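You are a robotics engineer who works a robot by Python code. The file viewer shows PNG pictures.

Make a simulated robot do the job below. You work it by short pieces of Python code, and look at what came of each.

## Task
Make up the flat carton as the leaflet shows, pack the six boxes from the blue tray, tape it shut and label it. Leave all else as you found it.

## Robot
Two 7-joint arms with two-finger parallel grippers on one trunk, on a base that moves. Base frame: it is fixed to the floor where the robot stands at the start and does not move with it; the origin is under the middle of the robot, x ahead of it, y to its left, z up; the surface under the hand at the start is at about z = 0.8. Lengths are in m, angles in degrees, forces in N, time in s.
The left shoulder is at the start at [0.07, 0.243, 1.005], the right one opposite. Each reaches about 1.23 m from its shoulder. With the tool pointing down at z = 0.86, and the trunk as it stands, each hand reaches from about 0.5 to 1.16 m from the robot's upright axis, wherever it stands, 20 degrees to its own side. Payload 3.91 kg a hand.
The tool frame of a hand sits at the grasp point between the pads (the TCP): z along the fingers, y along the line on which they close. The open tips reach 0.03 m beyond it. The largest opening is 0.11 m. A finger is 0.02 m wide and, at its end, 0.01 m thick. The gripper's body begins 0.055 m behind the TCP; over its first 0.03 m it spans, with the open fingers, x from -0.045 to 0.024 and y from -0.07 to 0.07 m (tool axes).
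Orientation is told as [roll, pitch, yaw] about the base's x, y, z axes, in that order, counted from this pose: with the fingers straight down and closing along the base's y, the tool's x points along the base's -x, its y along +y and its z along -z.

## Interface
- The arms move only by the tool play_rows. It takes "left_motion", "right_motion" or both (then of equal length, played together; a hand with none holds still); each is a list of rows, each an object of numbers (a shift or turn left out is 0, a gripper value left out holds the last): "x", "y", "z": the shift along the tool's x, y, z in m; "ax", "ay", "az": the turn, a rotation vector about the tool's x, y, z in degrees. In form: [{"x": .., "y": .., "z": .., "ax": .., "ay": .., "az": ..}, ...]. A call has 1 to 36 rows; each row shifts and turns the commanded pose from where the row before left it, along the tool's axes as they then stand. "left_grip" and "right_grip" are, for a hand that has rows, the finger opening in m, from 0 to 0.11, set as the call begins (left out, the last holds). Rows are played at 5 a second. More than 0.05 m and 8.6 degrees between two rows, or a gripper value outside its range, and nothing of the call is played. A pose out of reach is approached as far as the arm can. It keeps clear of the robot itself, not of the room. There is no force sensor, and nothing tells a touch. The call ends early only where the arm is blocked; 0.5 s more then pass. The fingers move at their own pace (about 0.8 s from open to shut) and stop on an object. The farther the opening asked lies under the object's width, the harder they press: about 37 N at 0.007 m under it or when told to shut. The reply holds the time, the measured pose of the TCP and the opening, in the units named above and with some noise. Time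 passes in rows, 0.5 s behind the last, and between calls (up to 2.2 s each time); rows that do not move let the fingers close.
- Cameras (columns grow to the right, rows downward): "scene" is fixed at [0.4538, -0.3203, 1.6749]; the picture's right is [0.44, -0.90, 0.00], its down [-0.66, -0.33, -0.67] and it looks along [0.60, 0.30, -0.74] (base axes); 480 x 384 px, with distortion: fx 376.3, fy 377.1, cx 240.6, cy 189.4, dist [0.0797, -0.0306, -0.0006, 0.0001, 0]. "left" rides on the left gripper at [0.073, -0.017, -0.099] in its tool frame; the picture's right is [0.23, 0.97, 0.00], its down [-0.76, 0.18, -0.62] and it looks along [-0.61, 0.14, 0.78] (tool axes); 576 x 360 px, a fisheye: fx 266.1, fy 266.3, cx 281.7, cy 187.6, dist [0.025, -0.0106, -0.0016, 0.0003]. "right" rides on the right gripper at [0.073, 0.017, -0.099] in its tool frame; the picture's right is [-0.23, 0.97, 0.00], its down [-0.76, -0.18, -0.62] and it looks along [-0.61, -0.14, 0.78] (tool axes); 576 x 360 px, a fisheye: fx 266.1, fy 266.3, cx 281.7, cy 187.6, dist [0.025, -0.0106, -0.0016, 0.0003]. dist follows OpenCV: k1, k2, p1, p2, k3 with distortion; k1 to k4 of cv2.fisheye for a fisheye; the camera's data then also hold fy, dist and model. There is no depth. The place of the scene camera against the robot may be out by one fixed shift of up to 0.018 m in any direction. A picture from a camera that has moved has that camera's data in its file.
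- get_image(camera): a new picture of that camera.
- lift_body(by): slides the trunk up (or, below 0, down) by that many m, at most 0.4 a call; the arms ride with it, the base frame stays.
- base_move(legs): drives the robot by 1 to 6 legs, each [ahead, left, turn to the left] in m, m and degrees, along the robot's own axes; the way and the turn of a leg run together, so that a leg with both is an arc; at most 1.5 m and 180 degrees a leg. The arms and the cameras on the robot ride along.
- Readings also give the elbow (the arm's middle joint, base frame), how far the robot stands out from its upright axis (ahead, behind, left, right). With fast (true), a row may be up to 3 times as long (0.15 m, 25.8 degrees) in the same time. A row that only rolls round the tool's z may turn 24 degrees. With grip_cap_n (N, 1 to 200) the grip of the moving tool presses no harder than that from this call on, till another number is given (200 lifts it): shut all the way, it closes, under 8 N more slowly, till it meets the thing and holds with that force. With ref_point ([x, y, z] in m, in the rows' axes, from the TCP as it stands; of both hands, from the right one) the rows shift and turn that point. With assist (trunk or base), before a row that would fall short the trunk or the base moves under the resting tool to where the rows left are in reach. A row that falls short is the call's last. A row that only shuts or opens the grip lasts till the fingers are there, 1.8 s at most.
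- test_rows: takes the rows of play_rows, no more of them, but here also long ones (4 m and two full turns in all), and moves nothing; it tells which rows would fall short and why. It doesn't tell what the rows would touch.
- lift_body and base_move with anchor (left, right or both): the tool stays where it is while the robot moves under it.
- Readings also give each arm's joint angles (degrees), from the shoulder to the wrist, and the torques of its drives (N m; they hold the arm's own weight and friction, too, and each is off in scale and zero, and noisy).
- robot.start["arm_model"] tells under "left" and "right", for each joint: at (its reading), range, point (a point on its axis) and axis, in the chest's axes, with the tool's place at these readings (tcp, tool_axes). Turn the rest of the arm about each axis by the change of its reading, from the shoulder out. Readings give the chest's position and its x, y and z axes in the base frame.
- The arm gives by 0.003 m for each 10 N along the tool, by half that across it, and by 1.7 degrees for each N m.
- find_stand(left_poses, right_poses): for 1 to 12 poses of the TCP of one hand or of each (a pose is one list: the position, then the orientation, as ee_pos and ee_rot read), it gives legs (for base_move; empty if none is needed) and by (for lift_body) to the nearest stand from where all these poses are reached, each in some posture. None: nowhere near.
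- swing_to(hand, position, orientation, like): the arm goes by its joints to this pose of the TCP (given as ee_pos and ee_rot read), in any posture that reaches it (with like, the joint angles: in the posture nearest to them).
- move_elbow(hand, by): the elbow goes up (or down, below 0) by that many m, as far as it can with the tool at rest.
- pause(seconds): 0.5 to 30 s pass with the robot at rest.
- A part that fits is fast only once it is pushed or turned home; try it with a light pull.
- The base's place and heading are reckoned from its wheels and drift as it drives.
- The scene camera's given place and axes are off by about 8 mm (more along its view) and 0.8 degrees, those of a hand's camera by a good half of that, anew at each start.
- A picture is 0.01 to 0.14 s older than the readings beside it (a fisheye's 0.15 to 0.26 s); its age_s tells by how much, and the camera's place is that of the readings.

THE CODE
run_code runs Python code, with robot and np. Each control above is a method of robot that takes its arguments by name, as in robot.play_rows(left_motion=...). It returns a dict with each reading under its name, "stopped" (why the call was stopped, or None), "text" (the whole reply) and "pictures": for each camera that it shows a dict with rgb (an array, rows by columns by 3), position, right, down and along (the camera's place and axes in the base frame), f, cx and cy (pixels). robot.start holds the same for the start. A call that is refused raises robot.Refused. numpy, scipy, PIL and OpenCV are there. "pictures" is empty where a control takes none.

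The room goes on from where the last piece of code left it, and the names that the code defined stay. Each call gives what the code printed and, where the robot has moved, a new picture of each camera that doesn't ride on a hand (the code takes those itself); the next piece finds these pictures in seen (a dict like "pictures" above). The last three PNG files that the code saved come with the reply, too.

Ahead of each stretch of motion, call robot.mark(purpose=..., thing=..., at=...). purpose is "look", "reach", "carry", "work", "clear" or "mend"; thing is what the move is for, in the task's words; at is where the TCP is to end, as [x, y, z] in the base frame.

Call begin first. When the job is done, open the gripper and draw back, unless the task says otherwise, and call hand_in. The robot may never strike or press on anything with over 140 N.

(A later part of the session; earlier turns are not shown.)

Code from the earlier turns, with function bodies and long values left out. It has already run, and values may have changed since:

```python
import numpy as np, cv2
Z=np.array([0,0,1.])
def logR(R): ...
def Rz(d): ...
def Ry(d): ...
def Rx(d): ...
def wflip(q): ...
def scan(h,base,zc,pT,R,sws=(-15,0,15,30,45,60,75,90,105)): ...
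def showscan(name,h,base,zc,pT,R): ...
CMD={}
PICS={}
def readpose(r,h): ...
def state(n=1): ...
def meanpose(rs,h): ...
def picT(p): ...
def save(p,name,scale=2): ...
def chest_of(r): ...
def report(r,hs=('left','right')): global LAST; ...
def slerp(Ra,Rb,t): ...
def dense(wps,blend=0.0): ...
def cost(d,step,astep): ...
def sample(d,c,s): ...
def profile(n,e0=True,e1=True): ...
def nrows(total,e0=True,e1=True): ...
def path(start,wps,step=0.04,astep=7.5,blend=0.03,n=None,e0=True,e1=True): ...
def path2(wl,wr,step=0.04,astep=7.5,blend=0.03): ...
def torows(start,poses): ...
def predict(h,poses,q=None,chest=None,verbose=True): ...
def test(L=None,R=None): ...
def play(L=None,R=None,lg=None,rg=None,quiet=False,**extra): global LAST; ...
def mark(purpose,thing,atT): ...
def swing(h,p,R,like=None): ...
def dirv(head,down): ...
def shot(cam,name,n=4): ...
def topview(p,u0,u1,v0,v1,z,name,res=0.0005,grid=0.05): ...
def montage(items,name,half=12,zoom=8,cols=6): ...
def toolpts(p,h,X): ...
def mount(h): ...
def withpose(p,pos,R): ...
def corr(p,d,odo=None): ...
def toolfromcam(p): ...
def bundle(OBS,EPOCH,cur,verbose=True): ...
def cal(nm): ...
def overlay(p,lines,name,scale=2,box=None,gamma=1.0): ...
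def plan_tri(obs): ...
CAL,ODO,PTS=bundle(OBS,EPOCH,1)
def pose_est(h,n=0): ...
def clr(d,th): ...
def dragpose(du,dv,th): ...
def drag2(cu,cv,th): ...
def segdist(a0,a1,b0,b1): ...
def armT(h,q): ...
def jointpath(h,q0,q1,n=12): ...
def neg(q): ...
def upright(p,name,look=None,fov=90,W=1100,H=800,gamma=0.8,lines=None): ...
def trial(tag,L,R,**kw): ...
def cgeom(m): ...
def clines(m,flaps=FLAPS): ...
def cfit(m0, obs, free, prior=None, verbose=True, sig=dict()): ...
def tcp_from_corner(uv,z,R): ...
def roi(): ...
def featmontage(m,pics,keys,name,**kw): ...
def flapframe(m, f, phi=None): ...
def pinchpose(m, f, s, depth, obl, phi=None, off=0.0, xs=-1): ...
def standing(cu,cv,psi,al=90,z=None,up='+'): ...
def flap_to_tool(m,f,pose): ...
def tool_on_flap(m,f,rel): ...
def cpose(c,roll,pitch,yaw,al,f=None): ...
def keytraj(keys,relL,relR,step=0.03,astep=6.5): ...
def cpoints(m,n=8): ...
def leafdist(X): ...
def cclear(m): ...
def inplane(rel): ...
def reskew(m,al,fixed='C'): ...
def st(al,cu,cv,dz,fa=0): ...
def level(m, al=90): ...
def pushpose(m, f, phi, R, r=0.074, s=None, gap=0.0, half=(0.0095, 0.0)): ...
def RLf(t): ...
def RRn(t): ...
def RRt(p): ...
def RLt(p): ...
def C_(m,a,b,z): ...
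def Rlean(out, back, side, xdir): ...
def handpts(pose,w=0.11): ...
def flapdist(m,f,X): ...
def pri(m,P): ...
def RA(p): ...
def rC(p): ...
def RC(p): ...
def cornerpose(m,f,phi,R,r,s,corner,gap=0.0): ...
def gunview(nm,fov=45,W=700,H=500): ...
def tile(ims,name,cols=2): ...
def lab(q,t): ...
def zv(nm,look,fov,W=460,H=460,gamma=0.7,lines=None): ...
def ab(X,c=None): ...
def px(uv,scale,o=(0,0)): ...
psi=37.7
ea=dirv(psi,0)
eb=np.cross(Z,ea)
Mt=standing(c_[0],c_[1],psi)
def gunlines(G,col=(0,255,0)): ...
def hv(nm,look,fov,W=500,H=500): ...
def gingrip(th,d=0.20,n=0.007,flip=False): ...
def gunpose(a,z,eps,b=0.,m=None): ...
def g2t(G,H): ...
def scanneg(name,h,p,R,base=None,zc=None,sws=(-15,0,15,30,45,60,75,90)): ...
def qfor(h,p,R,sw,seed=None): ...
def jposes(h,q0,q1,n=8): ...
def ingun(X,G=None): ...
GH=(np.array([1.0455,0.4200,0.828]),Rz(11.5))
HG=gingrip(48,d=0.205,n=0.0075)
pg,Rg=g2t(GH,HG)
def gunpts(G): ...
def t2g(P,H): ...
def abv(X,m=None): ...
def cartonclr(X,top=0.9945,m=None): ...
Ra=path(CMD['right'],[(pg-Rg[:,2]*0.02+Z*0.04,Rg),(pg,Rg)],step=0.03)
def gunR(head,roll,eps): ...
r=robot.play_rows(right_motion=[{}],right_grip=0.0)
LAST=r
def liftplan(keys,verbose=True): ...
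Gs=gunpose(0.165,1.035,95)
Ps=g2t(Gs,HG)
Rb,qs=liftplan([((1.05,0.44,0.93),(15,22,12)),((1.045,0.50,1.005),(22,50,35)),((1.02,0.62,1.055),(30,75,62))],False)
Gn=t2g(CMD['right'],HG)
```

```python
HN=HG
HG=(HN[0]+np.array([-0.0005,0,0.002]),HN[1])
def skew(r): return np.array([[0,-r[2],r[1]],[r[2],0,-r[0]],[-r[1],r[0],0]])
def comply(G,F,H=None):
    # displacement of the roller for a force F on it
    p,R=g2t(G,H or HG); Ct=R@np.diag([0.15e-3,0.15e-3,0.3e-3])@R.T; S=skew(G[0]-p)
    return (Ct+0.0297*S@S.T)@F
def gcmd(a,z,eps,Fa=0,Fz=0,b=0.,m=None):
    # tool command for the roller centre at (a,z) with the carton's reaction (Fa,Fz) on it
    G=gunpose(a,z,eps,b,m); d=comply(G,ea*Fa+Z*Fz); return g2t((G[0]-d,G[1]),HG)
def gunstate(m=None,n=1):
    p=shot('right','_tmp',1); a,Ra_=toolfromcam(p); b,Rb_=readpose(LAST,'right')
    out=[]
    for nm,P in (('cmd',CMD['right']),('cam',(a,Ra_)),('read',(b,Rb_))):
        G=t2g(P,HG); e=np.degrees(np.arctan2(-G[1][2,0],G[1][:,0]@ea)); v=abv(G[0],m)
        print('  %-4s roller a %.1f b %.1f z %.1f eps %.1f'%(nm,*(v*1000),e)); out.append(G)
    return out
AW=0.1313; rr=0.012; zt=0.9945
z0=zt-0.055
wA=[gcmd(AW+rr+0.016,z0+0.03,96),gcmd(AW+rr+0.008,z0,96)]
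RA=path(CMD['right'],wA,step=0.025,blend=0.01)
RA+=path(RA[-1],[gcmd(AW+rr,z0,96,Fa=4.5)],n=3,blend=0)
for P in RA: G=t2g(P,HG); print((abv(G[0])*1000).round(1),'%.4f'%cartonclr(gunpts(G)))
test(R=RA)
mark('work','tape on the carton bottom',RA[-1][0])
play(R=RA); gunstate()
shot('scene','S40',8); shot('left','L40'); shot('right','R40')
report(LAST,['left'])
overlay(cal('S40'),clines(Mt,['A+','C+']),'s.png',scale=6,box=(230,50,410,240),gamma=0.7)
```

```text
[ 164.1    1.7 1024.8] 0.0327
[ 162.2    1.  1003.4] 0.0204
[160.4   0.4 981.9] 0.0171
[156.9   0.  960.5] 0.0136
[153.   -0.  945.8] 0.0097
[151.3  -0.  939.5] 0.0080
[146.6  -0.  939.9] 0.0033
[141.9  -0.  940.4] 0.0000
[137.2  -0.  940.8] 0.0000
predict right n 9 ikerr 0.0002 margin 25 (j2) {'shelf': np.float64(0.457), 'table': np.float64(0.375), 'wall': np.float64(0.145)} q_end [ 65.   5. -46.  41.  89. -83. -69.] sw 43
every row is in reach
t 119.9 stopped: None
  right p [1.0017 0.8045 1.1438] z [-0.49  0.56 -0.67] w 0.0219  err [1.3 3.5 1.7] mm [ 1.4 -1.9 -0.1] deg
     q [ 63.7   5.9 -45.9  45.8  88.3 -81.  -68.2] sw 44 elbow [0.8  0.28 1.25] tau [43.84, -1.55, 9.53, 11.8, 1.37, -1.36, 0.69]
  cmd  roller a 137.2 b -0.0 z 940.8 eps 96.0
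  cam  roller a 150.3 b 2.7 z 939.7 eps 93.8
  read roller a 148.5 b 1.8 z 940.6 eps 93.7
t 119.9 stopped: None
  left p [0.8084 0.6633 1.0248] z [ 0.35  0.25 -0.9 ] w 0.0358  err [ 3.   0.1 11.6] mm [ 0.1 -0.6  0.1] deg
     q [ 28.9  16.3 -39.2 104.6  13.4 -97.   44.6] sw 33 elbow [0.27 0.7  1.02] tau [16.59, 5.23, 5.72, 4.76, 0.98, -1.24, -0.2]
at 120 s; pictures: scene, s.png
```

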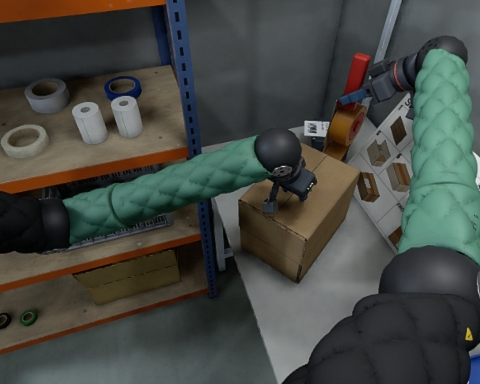

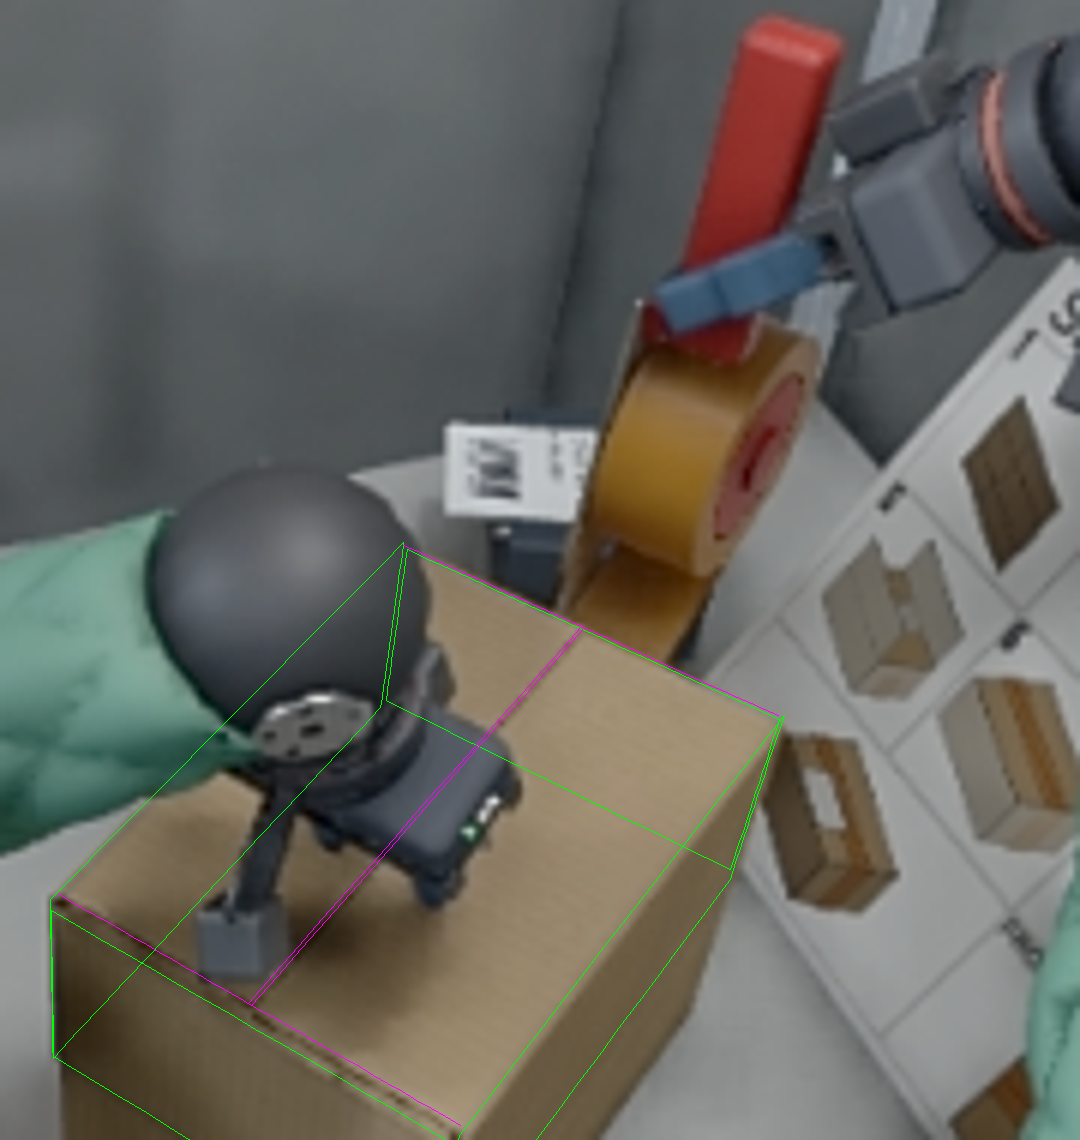

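```python
def camG(nm,H=None):
    return t2g(toolfromcam(PICS[nm]),H or HG)
ims=[]
for nm in ('S37','S38'): ims.append(overlay(cal(nm),gunlines(GH),None,scale=8,box=(340,262,440,330),gamma=0.7))
ims.append(overlay(cal('S39'),gunlines(camG('R39')),None,scale=8,box=(310,60,410,150),gamma=0.7))
ims.append(overlay(cal('S40'),gunlines(camG('R40')),None,scale=8,box=(300,85,400,175),gamma=0.7))
tile(ims,'a.png',2)
ims=[overlay(cal(nm),gunlines(camG(nm)),None,scale=3,box=(100,0,360,270),gamma=0.6) for nm in ('R39','R40')]
tile(ims,'b.png',2)
for nm in ('R37','R38'):
    p,R=toolfromcam(PICS[nm]); print(ingun(p).round(4),np.degrees(logR(HN[1].T@GH[1].T@R)).round(2))
print(CAL)
```

```text
[-0.2034  0.0293  0.0088] [-0.07 -0.07  0.05]
[-0.2035  0.0292  0.0086] [ 0.03 -0.16 -0.02]
{'scene': array([ 0.00484597, -0.00049966,  0.02224578, -0.00673635, -0.00681   ,  0.00144723]), 'left': array([-0.00180714,  0.0027497 , -0.0020077 , -0.00567206,  0.00169815, -0.00136855]), 'right': array([ 0.00326833, -0.00773563, -0.00001129, -0.01357681,  0.00957577,  0.00385942])}
at 120 s; pictures: a.png, b.png
```

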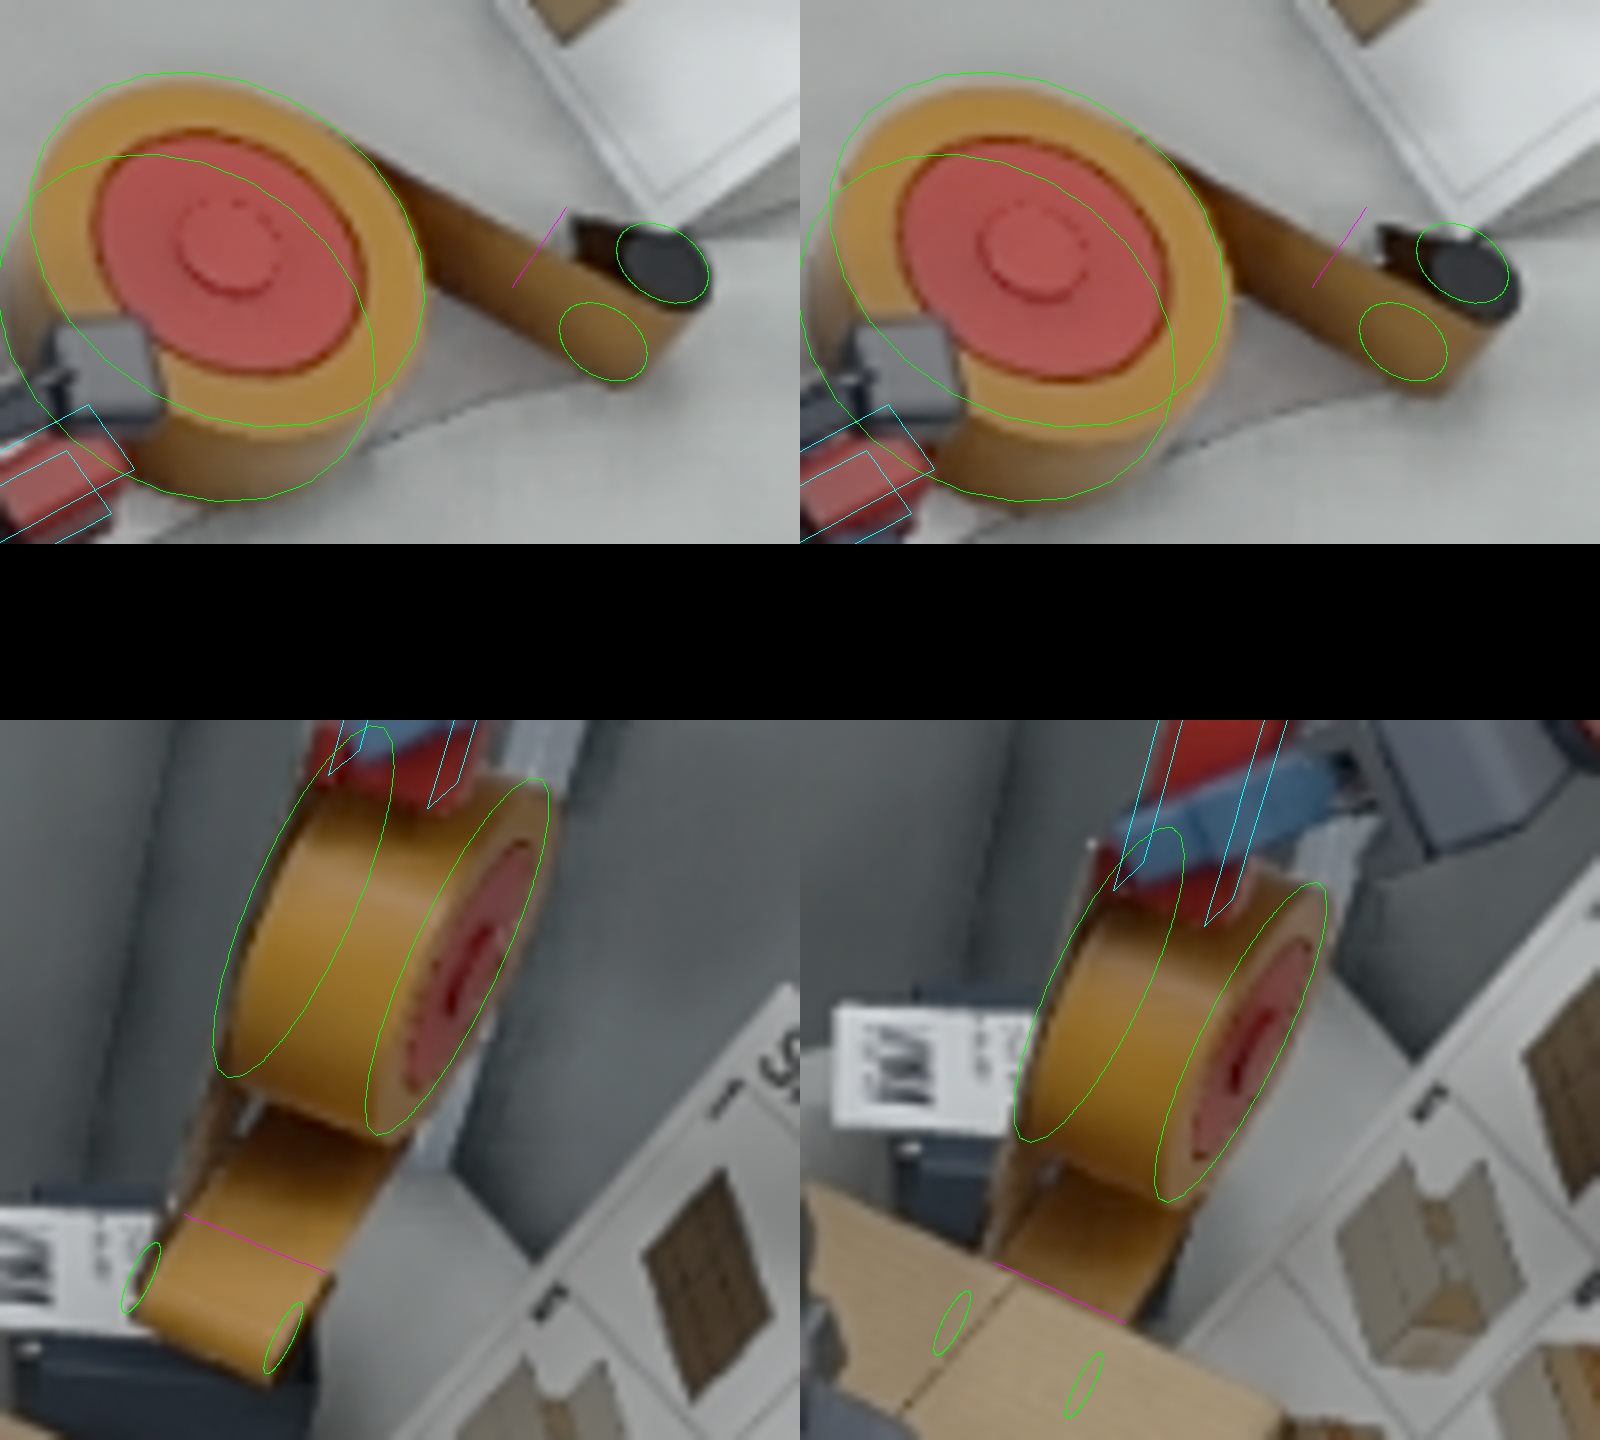

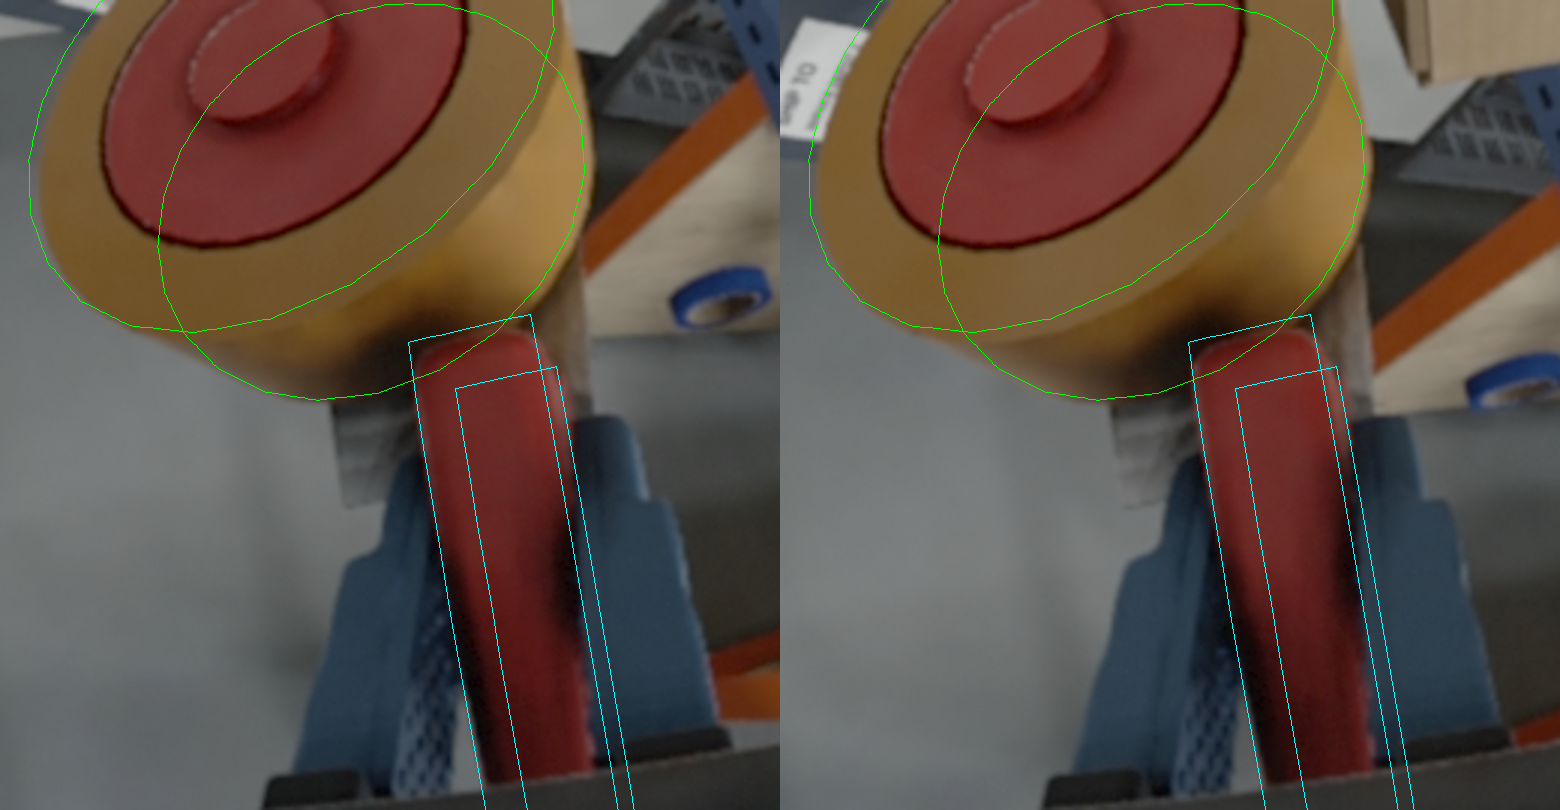

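```python
Q_=Rz(-1.0); Gc=(HG[0]+Q_@(-HG[0])+np.array([0,-0.0015,0.0012]),Q_)   # true gun frame in the old model's frame
HG=(Gc[1].T@(HG[0]-Gc[0]),Gc[1].T@HG[1]); print(HG[0]); gunstate()
def arcpts(ac,zc,t0,t1,n): return [(ac+rr*np.cos(t),zc+rr*np.sin(t),t) for t in np.radians(np.linspace(t0,t1,n))]
RB=[]
for z,e in ((0.948,96),(0.961,96),(0.975,96),(0.987,95)): RB.append(gcmd(AW+rr,z,e,Fa=5.5))
for (a,z,t),e,F in zip(arcpts(0.1292,0.9925,22,90,4),(94,93,92,90),(5.5,6,8,11)):
    RB.append(gcmd(a,z+0.002*np.sin(t)**2,e,Fa=F*np.cos(t),Fz=F*np.sin(t)))
for a,e in ((0.118,88),(0.104,86),(0.093,84.5),(0.088,84)): RB.append(gcmd(a,zt+rr,e,Fz=12))
for P in RB: G=t2g(P,HG); print((abv(G[0])*1000).round(1))
test(R=RB)
mark('work','tape on the carton bottom',RB[-1][0])
play(R=RB); gunstate()
shot('scene','S41',8); shot('left','L41'); shot('right','R41')
report(LAST,['left'])
overlay(cal('S41'),clines(Mt,['A+','C+']),'s.png',scale=6,box=(230,30,410,240),gamma=0.7)
```

```text
[-0.20552618  0.03099977  0.0083    ]
  cmd  roller a 132.2 b -1.2 z 941.9 eps 97.0
  cam  roller a 145.3 b 1.5 z 940.6 eps 94.8
  read roller a 143.5 b 0.6 z 941.5 eps 94.7
[135.9  -0.  949.7]
[135.9  -0.  962.7]
[135.9  -0.  976.7]
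[135.8  -0.  988.6]
[133.9   0.  998.1]
[ 132.9    0.1 1001.8]
[ 131.2    0.2 1004. ]
[ 131.3    0.3 1003.8]
[ 119.8    0.3 1003.7]
[ 105.3    0.3 1003.8]
[  93.9    0.3 1003.8]
[  88.8    0.3 1003.9]
predict right n 12 ikerr 0.0002 margin 28 (j2) {'shelf': np.float64(0.429), 'table': np.float64(0.319), 'wall': np.float64(0.165)} q_end [ 57.  16. -46.  75.  84. -76. -57.] sw 45
every row is in reach
t 122.6 stopped: None
  right p [0.9273 0.7473 1.2131] z [-0.39  0.64 -0.66] w 0.0219  err [-1.1  0.   1.6] mm [-0.  -0.   0.2] deg
     q [ 57.   16.1 -45.7  76.4  83.9 -76.3 -56.6] sw 46 elbow [0.82 0.17 1.2 ] tau [43.18, -0.5, 15.32, 11.01, 0.7, 0.86, 0.07]
  cmd  roller a 88.8 b 0.3 z 1003.9 eps 84.0
  cam  roller a 90.0 b 1.4 z 1003.1 eps 84.1
  read roller a 88.0 b 0.8 z 1005.5 eps 84.0
t 122.6 stopped: None
  left p [0.8085 0.6629 1.0249] z [ 0.35  0.25 -0.9 ] w 0.0358  err [ 3.2 -0.3 11.7] mm [ 0.3 -0.7  0.1] deg
     q [ 29.   16.3 -39.2 104.4  13.4 -96.8  44.5] sw 33 elbow [0.28 0.7  1.02] tau [17.02, 4.6, 5.5, 4.83, 1.27, -1.18, -0.28]
at 123 s; pictures: scene, s.png
```

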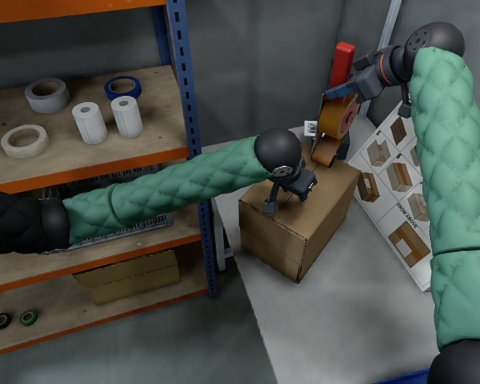

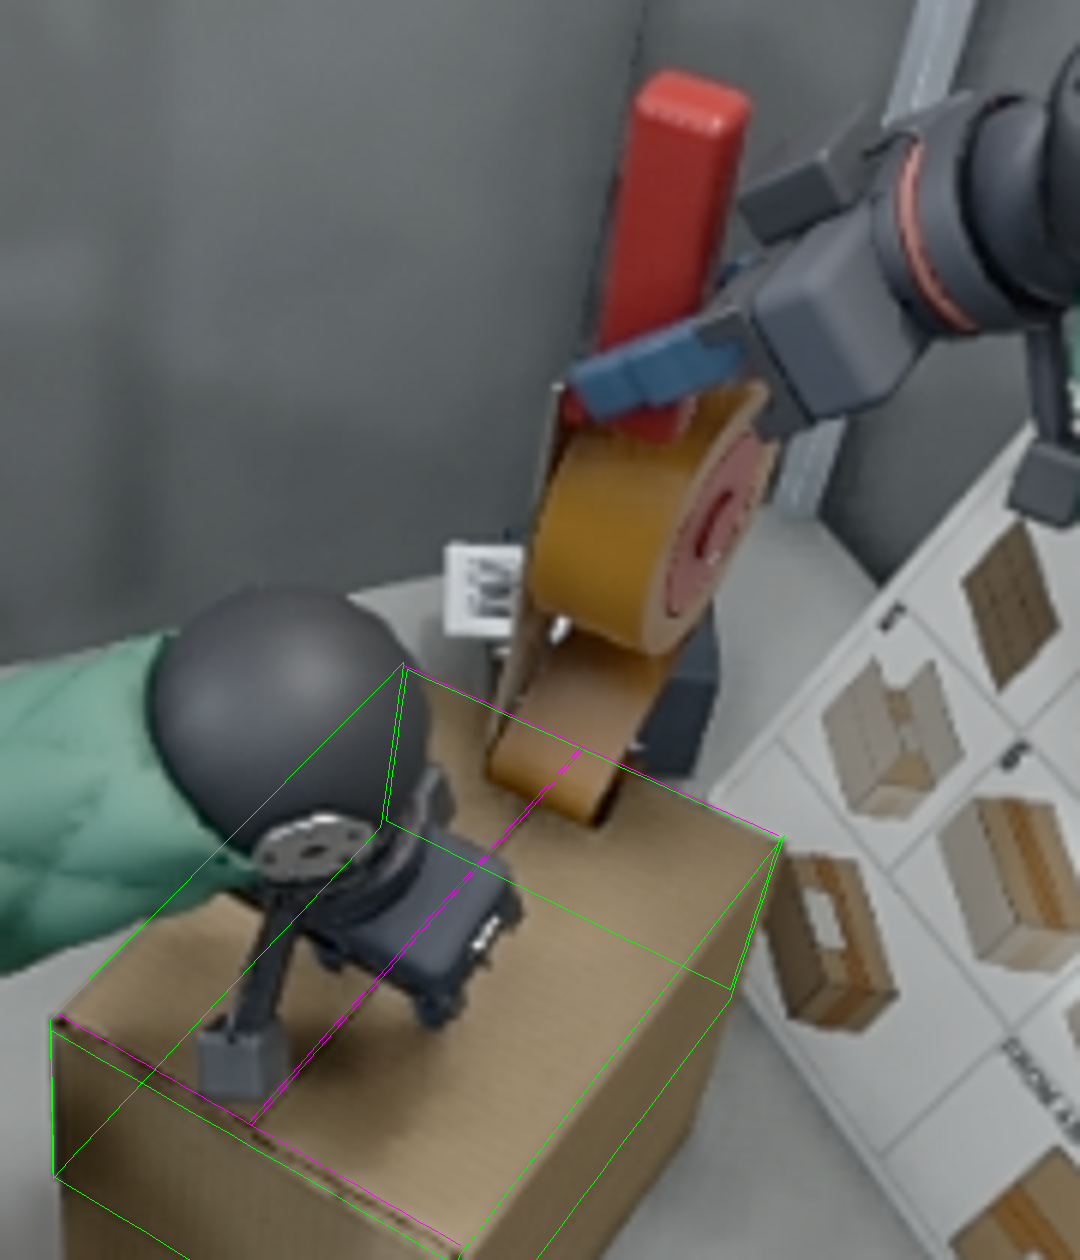

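```python
shot('scene','S41',24); S=cal('S41')
tp=[([C_(Mt,0.127,b,zt),C_(Mt,0.09,b,zt)],(255,0,0)) for b in (-0.024,0.024)]
im1=overlay(S,[],None,scale=16,box=(300,135,350,180),gamma=0.7)
im2=overlay(S,tp+gunlines(camG('R41')),None,scale=16,box=(300,135,350,180),gamma=0.7)
tile([im1,im2],'a.png',2)
save(cal('L41'),'l.png',2); save(cal('R41'),'r.png',2)
```

```text
at 123 s; pictures: a.png, l.png, r.png
```

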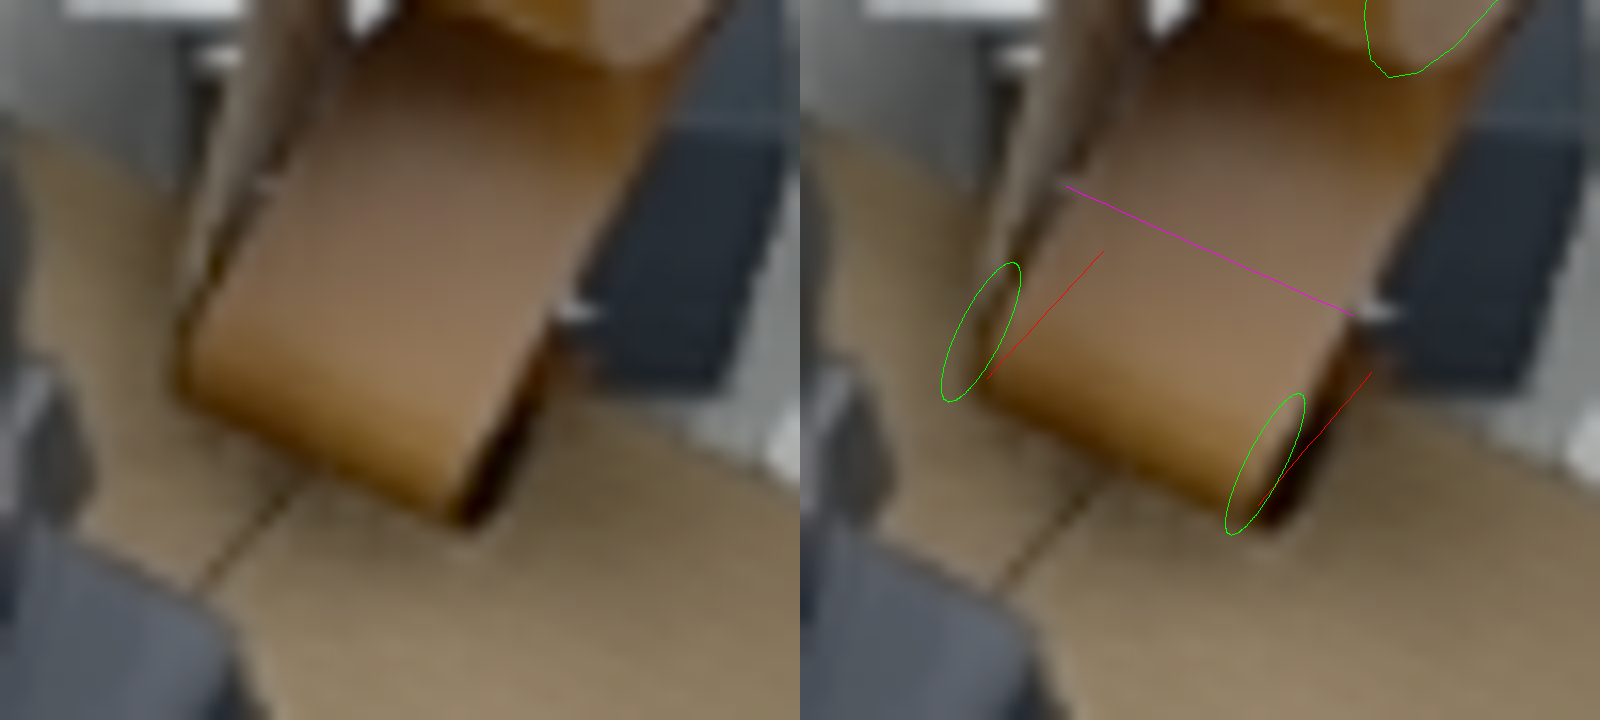

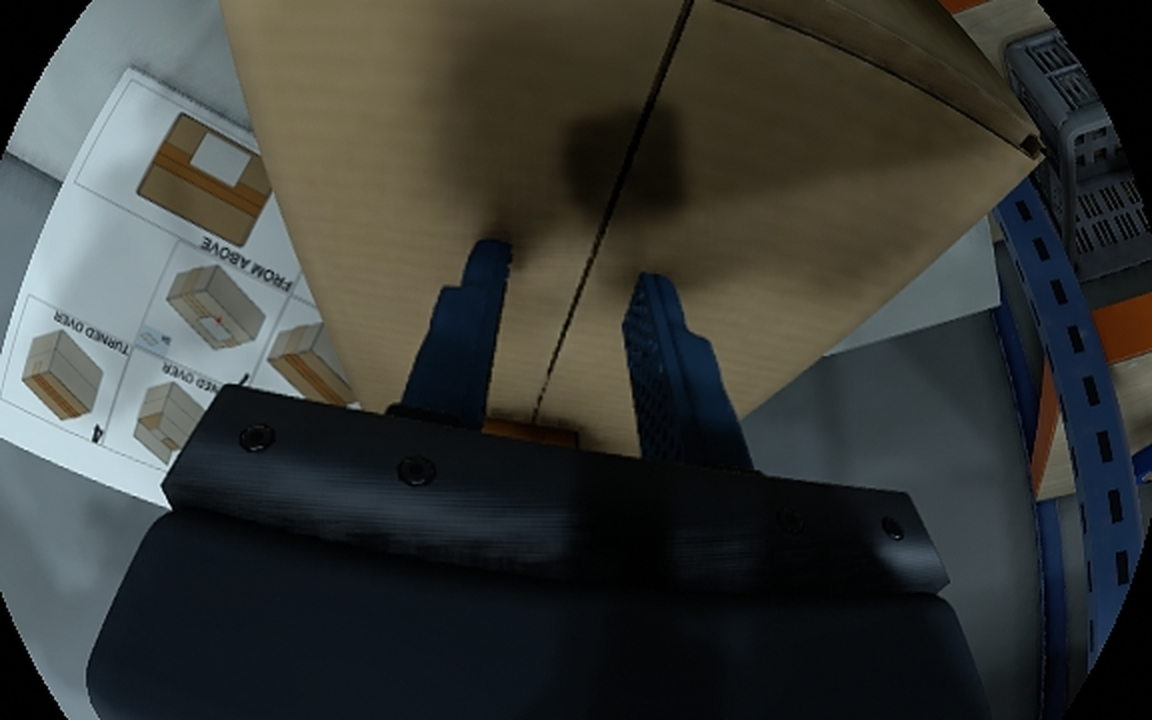

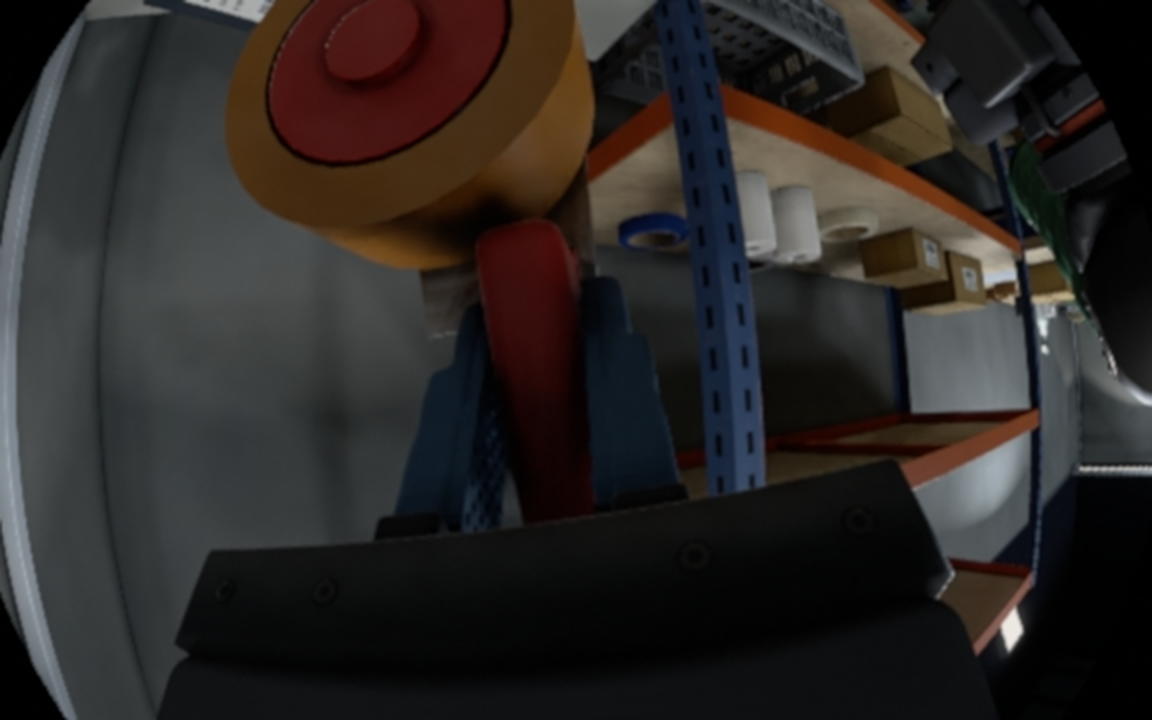

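```python
HG=(HG[0]+np.array([0.002,0,-0.003]),HG[1])   # roller sits 2 mm nearer the hand and 3 mm further right than modelled
gunstate()
RC=[gcmd(0.088,zt+rr,84,Fz=14,b=-0.0025)]
for a,e,b in ((0.080,83.5,-0.002),(0.064,82.5,-0.0015),(0.046,81.5,-0.001),(0.032,80.5,-0.0005),(0.025,80,-0.0005)): RC.append(gcmd(a,zt+rr,e,Fz=15,b=b))
for P in RC: G=t2g(P,HG); print((abv(G[0])*1000).round(1))
Lh=handpts(readpose(LAST,'left'),0.036); X=gunpts(t2g(RC[-1],HG)); print('gun-left',np.linalg.norm(X[:,None]-Lh[None],axis=2).min())
test(R=RC)
mark('work','tape on the carton bottom',RC[-1][0])
play(R=RC); gunstate()
shot('scene','S42',16); shot('left','L42'); shot('right','R42')
report(LAST,['left'])
overlay(cal('S42'),[],'s.png',scale=10,box=(260,110,370,210),gamma=0.7)
overlay(cal('L42'),gunlines(camG('R42')),'l.png',scale=4,box=(170,60,400,250),gamma=0.6)
```

```text
cmd  roller a 88.6 b -2.7 z 1005.8 eps 84.0
  cam  roller a 89.8 b -1.6 z 1005.1 eps 84.1
  read roller a 87.8 b -2.2 z 1007.4 eps 84.0
[  88.9   -1.9 1003.4]
[  80.8   -1.4 1003.2]
[  64.5   -0.9 1003.2]
[  46.2   -0.4 1003.3]
[  31.9    0.1 1003.3]
[  24.7    0.1 1003.3]
gun-left 0.03821726521732248
predict right n 6 ikerr 0.0002 margin 38 (j2) {'shelf': np.float64(0.418), 'table': np.float64(0.285), 'wall': np.float64(0.258)} q_end [ 51.  21. -46.  90.  80. -73. -52.] sw 47
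every row is in reach
t 124.1 stopped: None
  right p [0.8641 0.7007 1.2107] z [-0.35  0.67 -0.66] w 0.0219  err [-0.6 -1.   1.6] mm [ 0.2 -0.1 -0.1] deg
     q [ 51.7  21.5 -46.4  91.6  80.  -72.4 -50.6] sw 47 elbow [0.82 0.11 1.17] tau [34.91, 2.86, 12.64, 8.16, 0.39, 0.47, 0.13]
  cmd  roller a 24.7 b 0.1 z 1003.3 eps 80.0
  cam  roller a 27.7 b 1.4 z 1004.5 eps 79.8
  read roller a 24.3 b 0.1 z 1004.9 eps 79.8
t 124.1 stopped: None
  left p [0.8087 0.6618 1.0248] z [ 0.35  0.25 -0.9 ] w 0.0358  err [ 3.3 -1.4 11.6] mm [ 0.3 -0.7  0.1] deg
     q [ 29.   16.3 -39.2 104.2  13.4 -96.7  44.5] sw 33 elbow [0.27 0.7  1.02] tau [16.82, 4.22, 4.81, 5.51, 1.2, -1.16, -0.25]
at 124 s; pictures: scene, s.png, l.png
```

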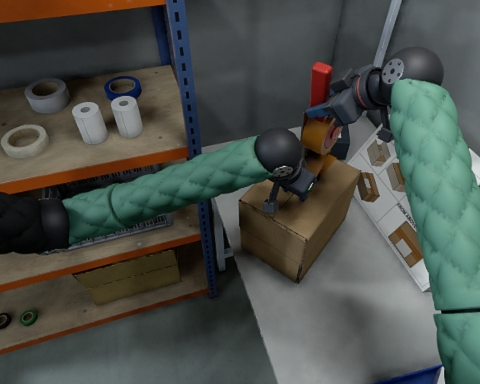

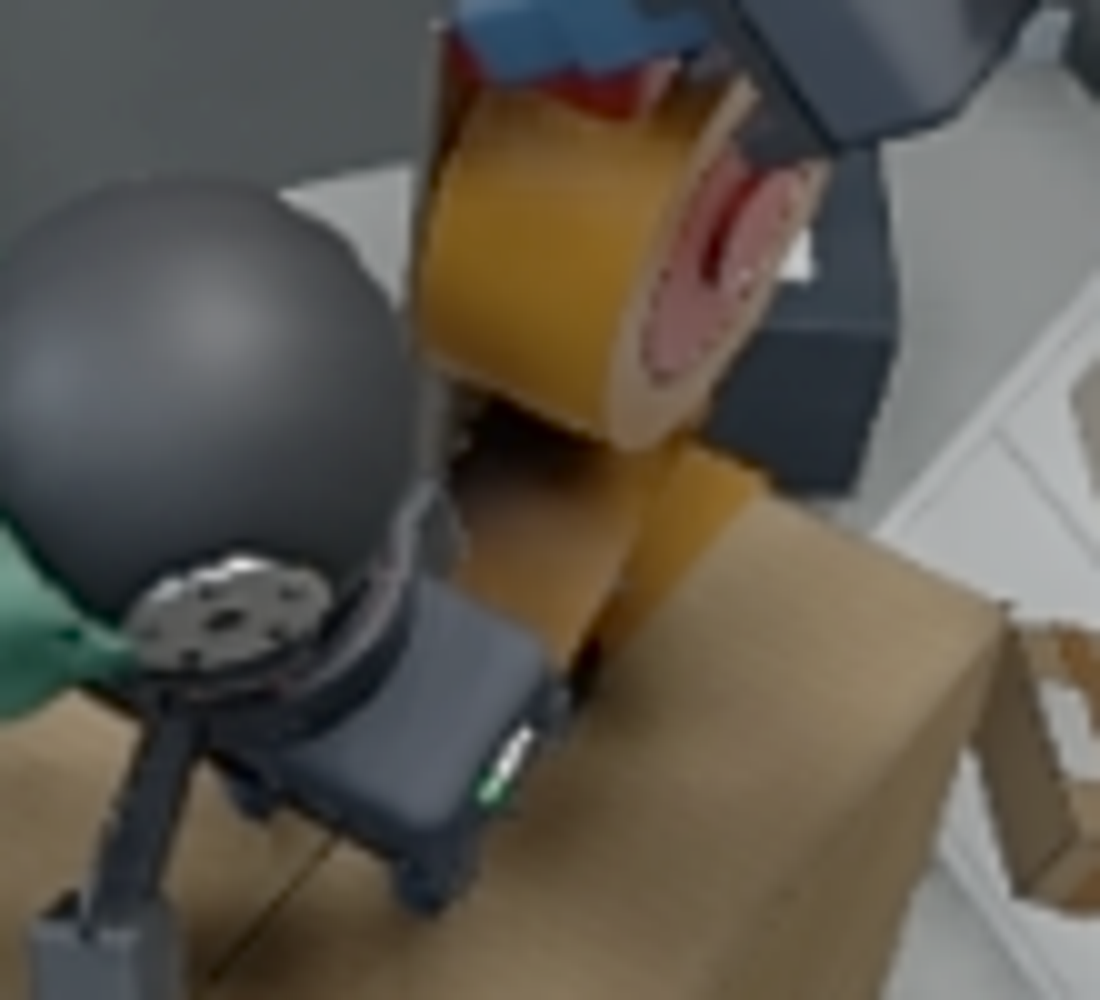

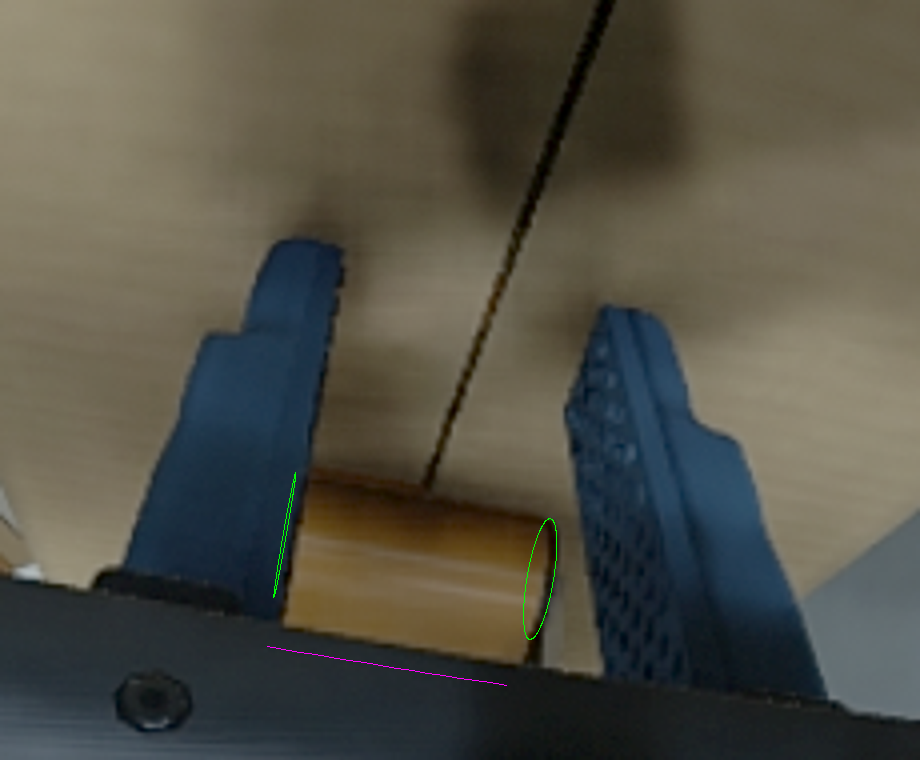

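```python
zt=0.9935
def tippose(a,b,z,R,m=None,w=0.0):
    # TCP pose such that the lowest fingertip corner is at height z and the tip's centre at (a,b)
    cs=np.array([[x,y,0.03] for x in (-0.01,0.01) for y in (-w/2-0.01,w/2+0.01)])@R.T
    return C_(m or Mt,a,b,0)-np.r_[(R[:2,2]*0.03),0]+Z*(z-cs[:,2].min()),R
RL2=Rlean(24,24,1,-ea); pl,Rl=CMD['left']
Pe=tippose(-0.075,0.066,zt-0.0075,RL2)
wl=[(pl+Z*0.028,Rl),(Pe[0]+Z*0.032-eb*0.01,RL2),Pe]
Ll=path(CMD['left'],wl,step=0.022,blend=0.012); n=len(Ll)
Pr=gcmd(0.025,zt+rr,80,Fz=24,b=-0.0005)
Rr=[(CMD['right'][0]+(Pr[0]-CMD['right'][0])*min(1,(i+1)/2),Pr[1]) for i in range(n)]
X=gunpts(t2g(Pr,HG))
for P in Ll:
    Lh=handpts(P,0.0); print((abv(P[0])*1000).round(0),'gun %.3f'%np.linalg.norm(X[:,None]-Lh[None],axis=2).min(),'low %.4f'%(handpts(P,0.0)[:,2].min()-zt))
test(Ll,Rr)
mark('work','carton (hold while taping)',Pe[0])
play(Ll,Rr,lg=0.0); gunstate()
shot('scene','S43',16); shot('left','L43'); shot('right','R43')
overlay(cal('S43'),clines(Mt,['A+','C+']),'s.png',scale=6,box=(215,90,385,270),gamma=0.7)
overlay(cal('L43'),clines(Mt,['A+','C+']),'l.png',scale=2,gamma=0.6)
```

```text
[ -51.    1. 1022.] gun 0.044 low -0.0025
[ -53.    5. 1041.] gun 0.046 low 0.0156
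[ -62.   23. 1044.] gun 0.054 low 0.0181
[ -72.   40. 1047.] gun 0.063 low 0.0200
[ -81.   58. 1050.] gun 0.075 low 0.0223
[ -86.   71. 1038.] gun 0.077 low 0.0111
[ -86.   75. 1025.] gun 0.076 low -0.0025
[ -86.   77. 1019.] gun 0.076 low -0.0083
predict left n 8 ikerr 0.0002 margin 17 (j6) {'shelf': np.float64(0.161), 'table': np.float64(0.286), 'wall': np.float64(0.356)} q_end [ 17.  21. -23. 111.  33. -85.  42.] sw 28
predict right n 8 ikerr 0.0000 margin 43 (j6) {'shelf': np.float64(0.418), 'table': np.float64(0.285), 'wall': np.float64(0.328)} q_end [ 52.  21. -47.  90.  81. -72. -52.] sw 47
every row is in reach
t 126.2 stopped: None
  left p [0.7315 0.7034 1.0231] z [ 0.53 -0.07 -0.84] w 0.0001  err [1.3 1.4 4.2] mm [-0.2 -0.4 -0. ] deg
     q [ 16.7  20.3 -22.4 112.2  32.5 -85.1  42.2] sw 28 elbow [0.17 0.69 0.98] tau [21.4, 9.35, 8.21, 11.31, -0.25, -0.55, -0.18]
  right p [0.8649 0.7018 1.2104] z [-0.35  0.67 -0.65] w 0.0219  err [ 0.6 -0.   4.3] mm [ 0.4 -0.  -0.1] deg
     q [ 51.6  21.5 -46.3  91.5  80.2 -72.4 -50.8] sw 47 elbow [0.82 0.11 1.17] tau [30.2, 6.43, 10.31, 5.74, -0.24, -0.47, -0.06]
  cmd  roller a 24.6 b 0.5 z 1000.3 eps 80.0
  cam  roller a 26.4 b 0.9 z 1005.8 eps 79.9
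  read roller a 26.0 b 1.3 z 1004.6 eps 79.7
at 126 s; pictures: scene, s.png, l.png
```

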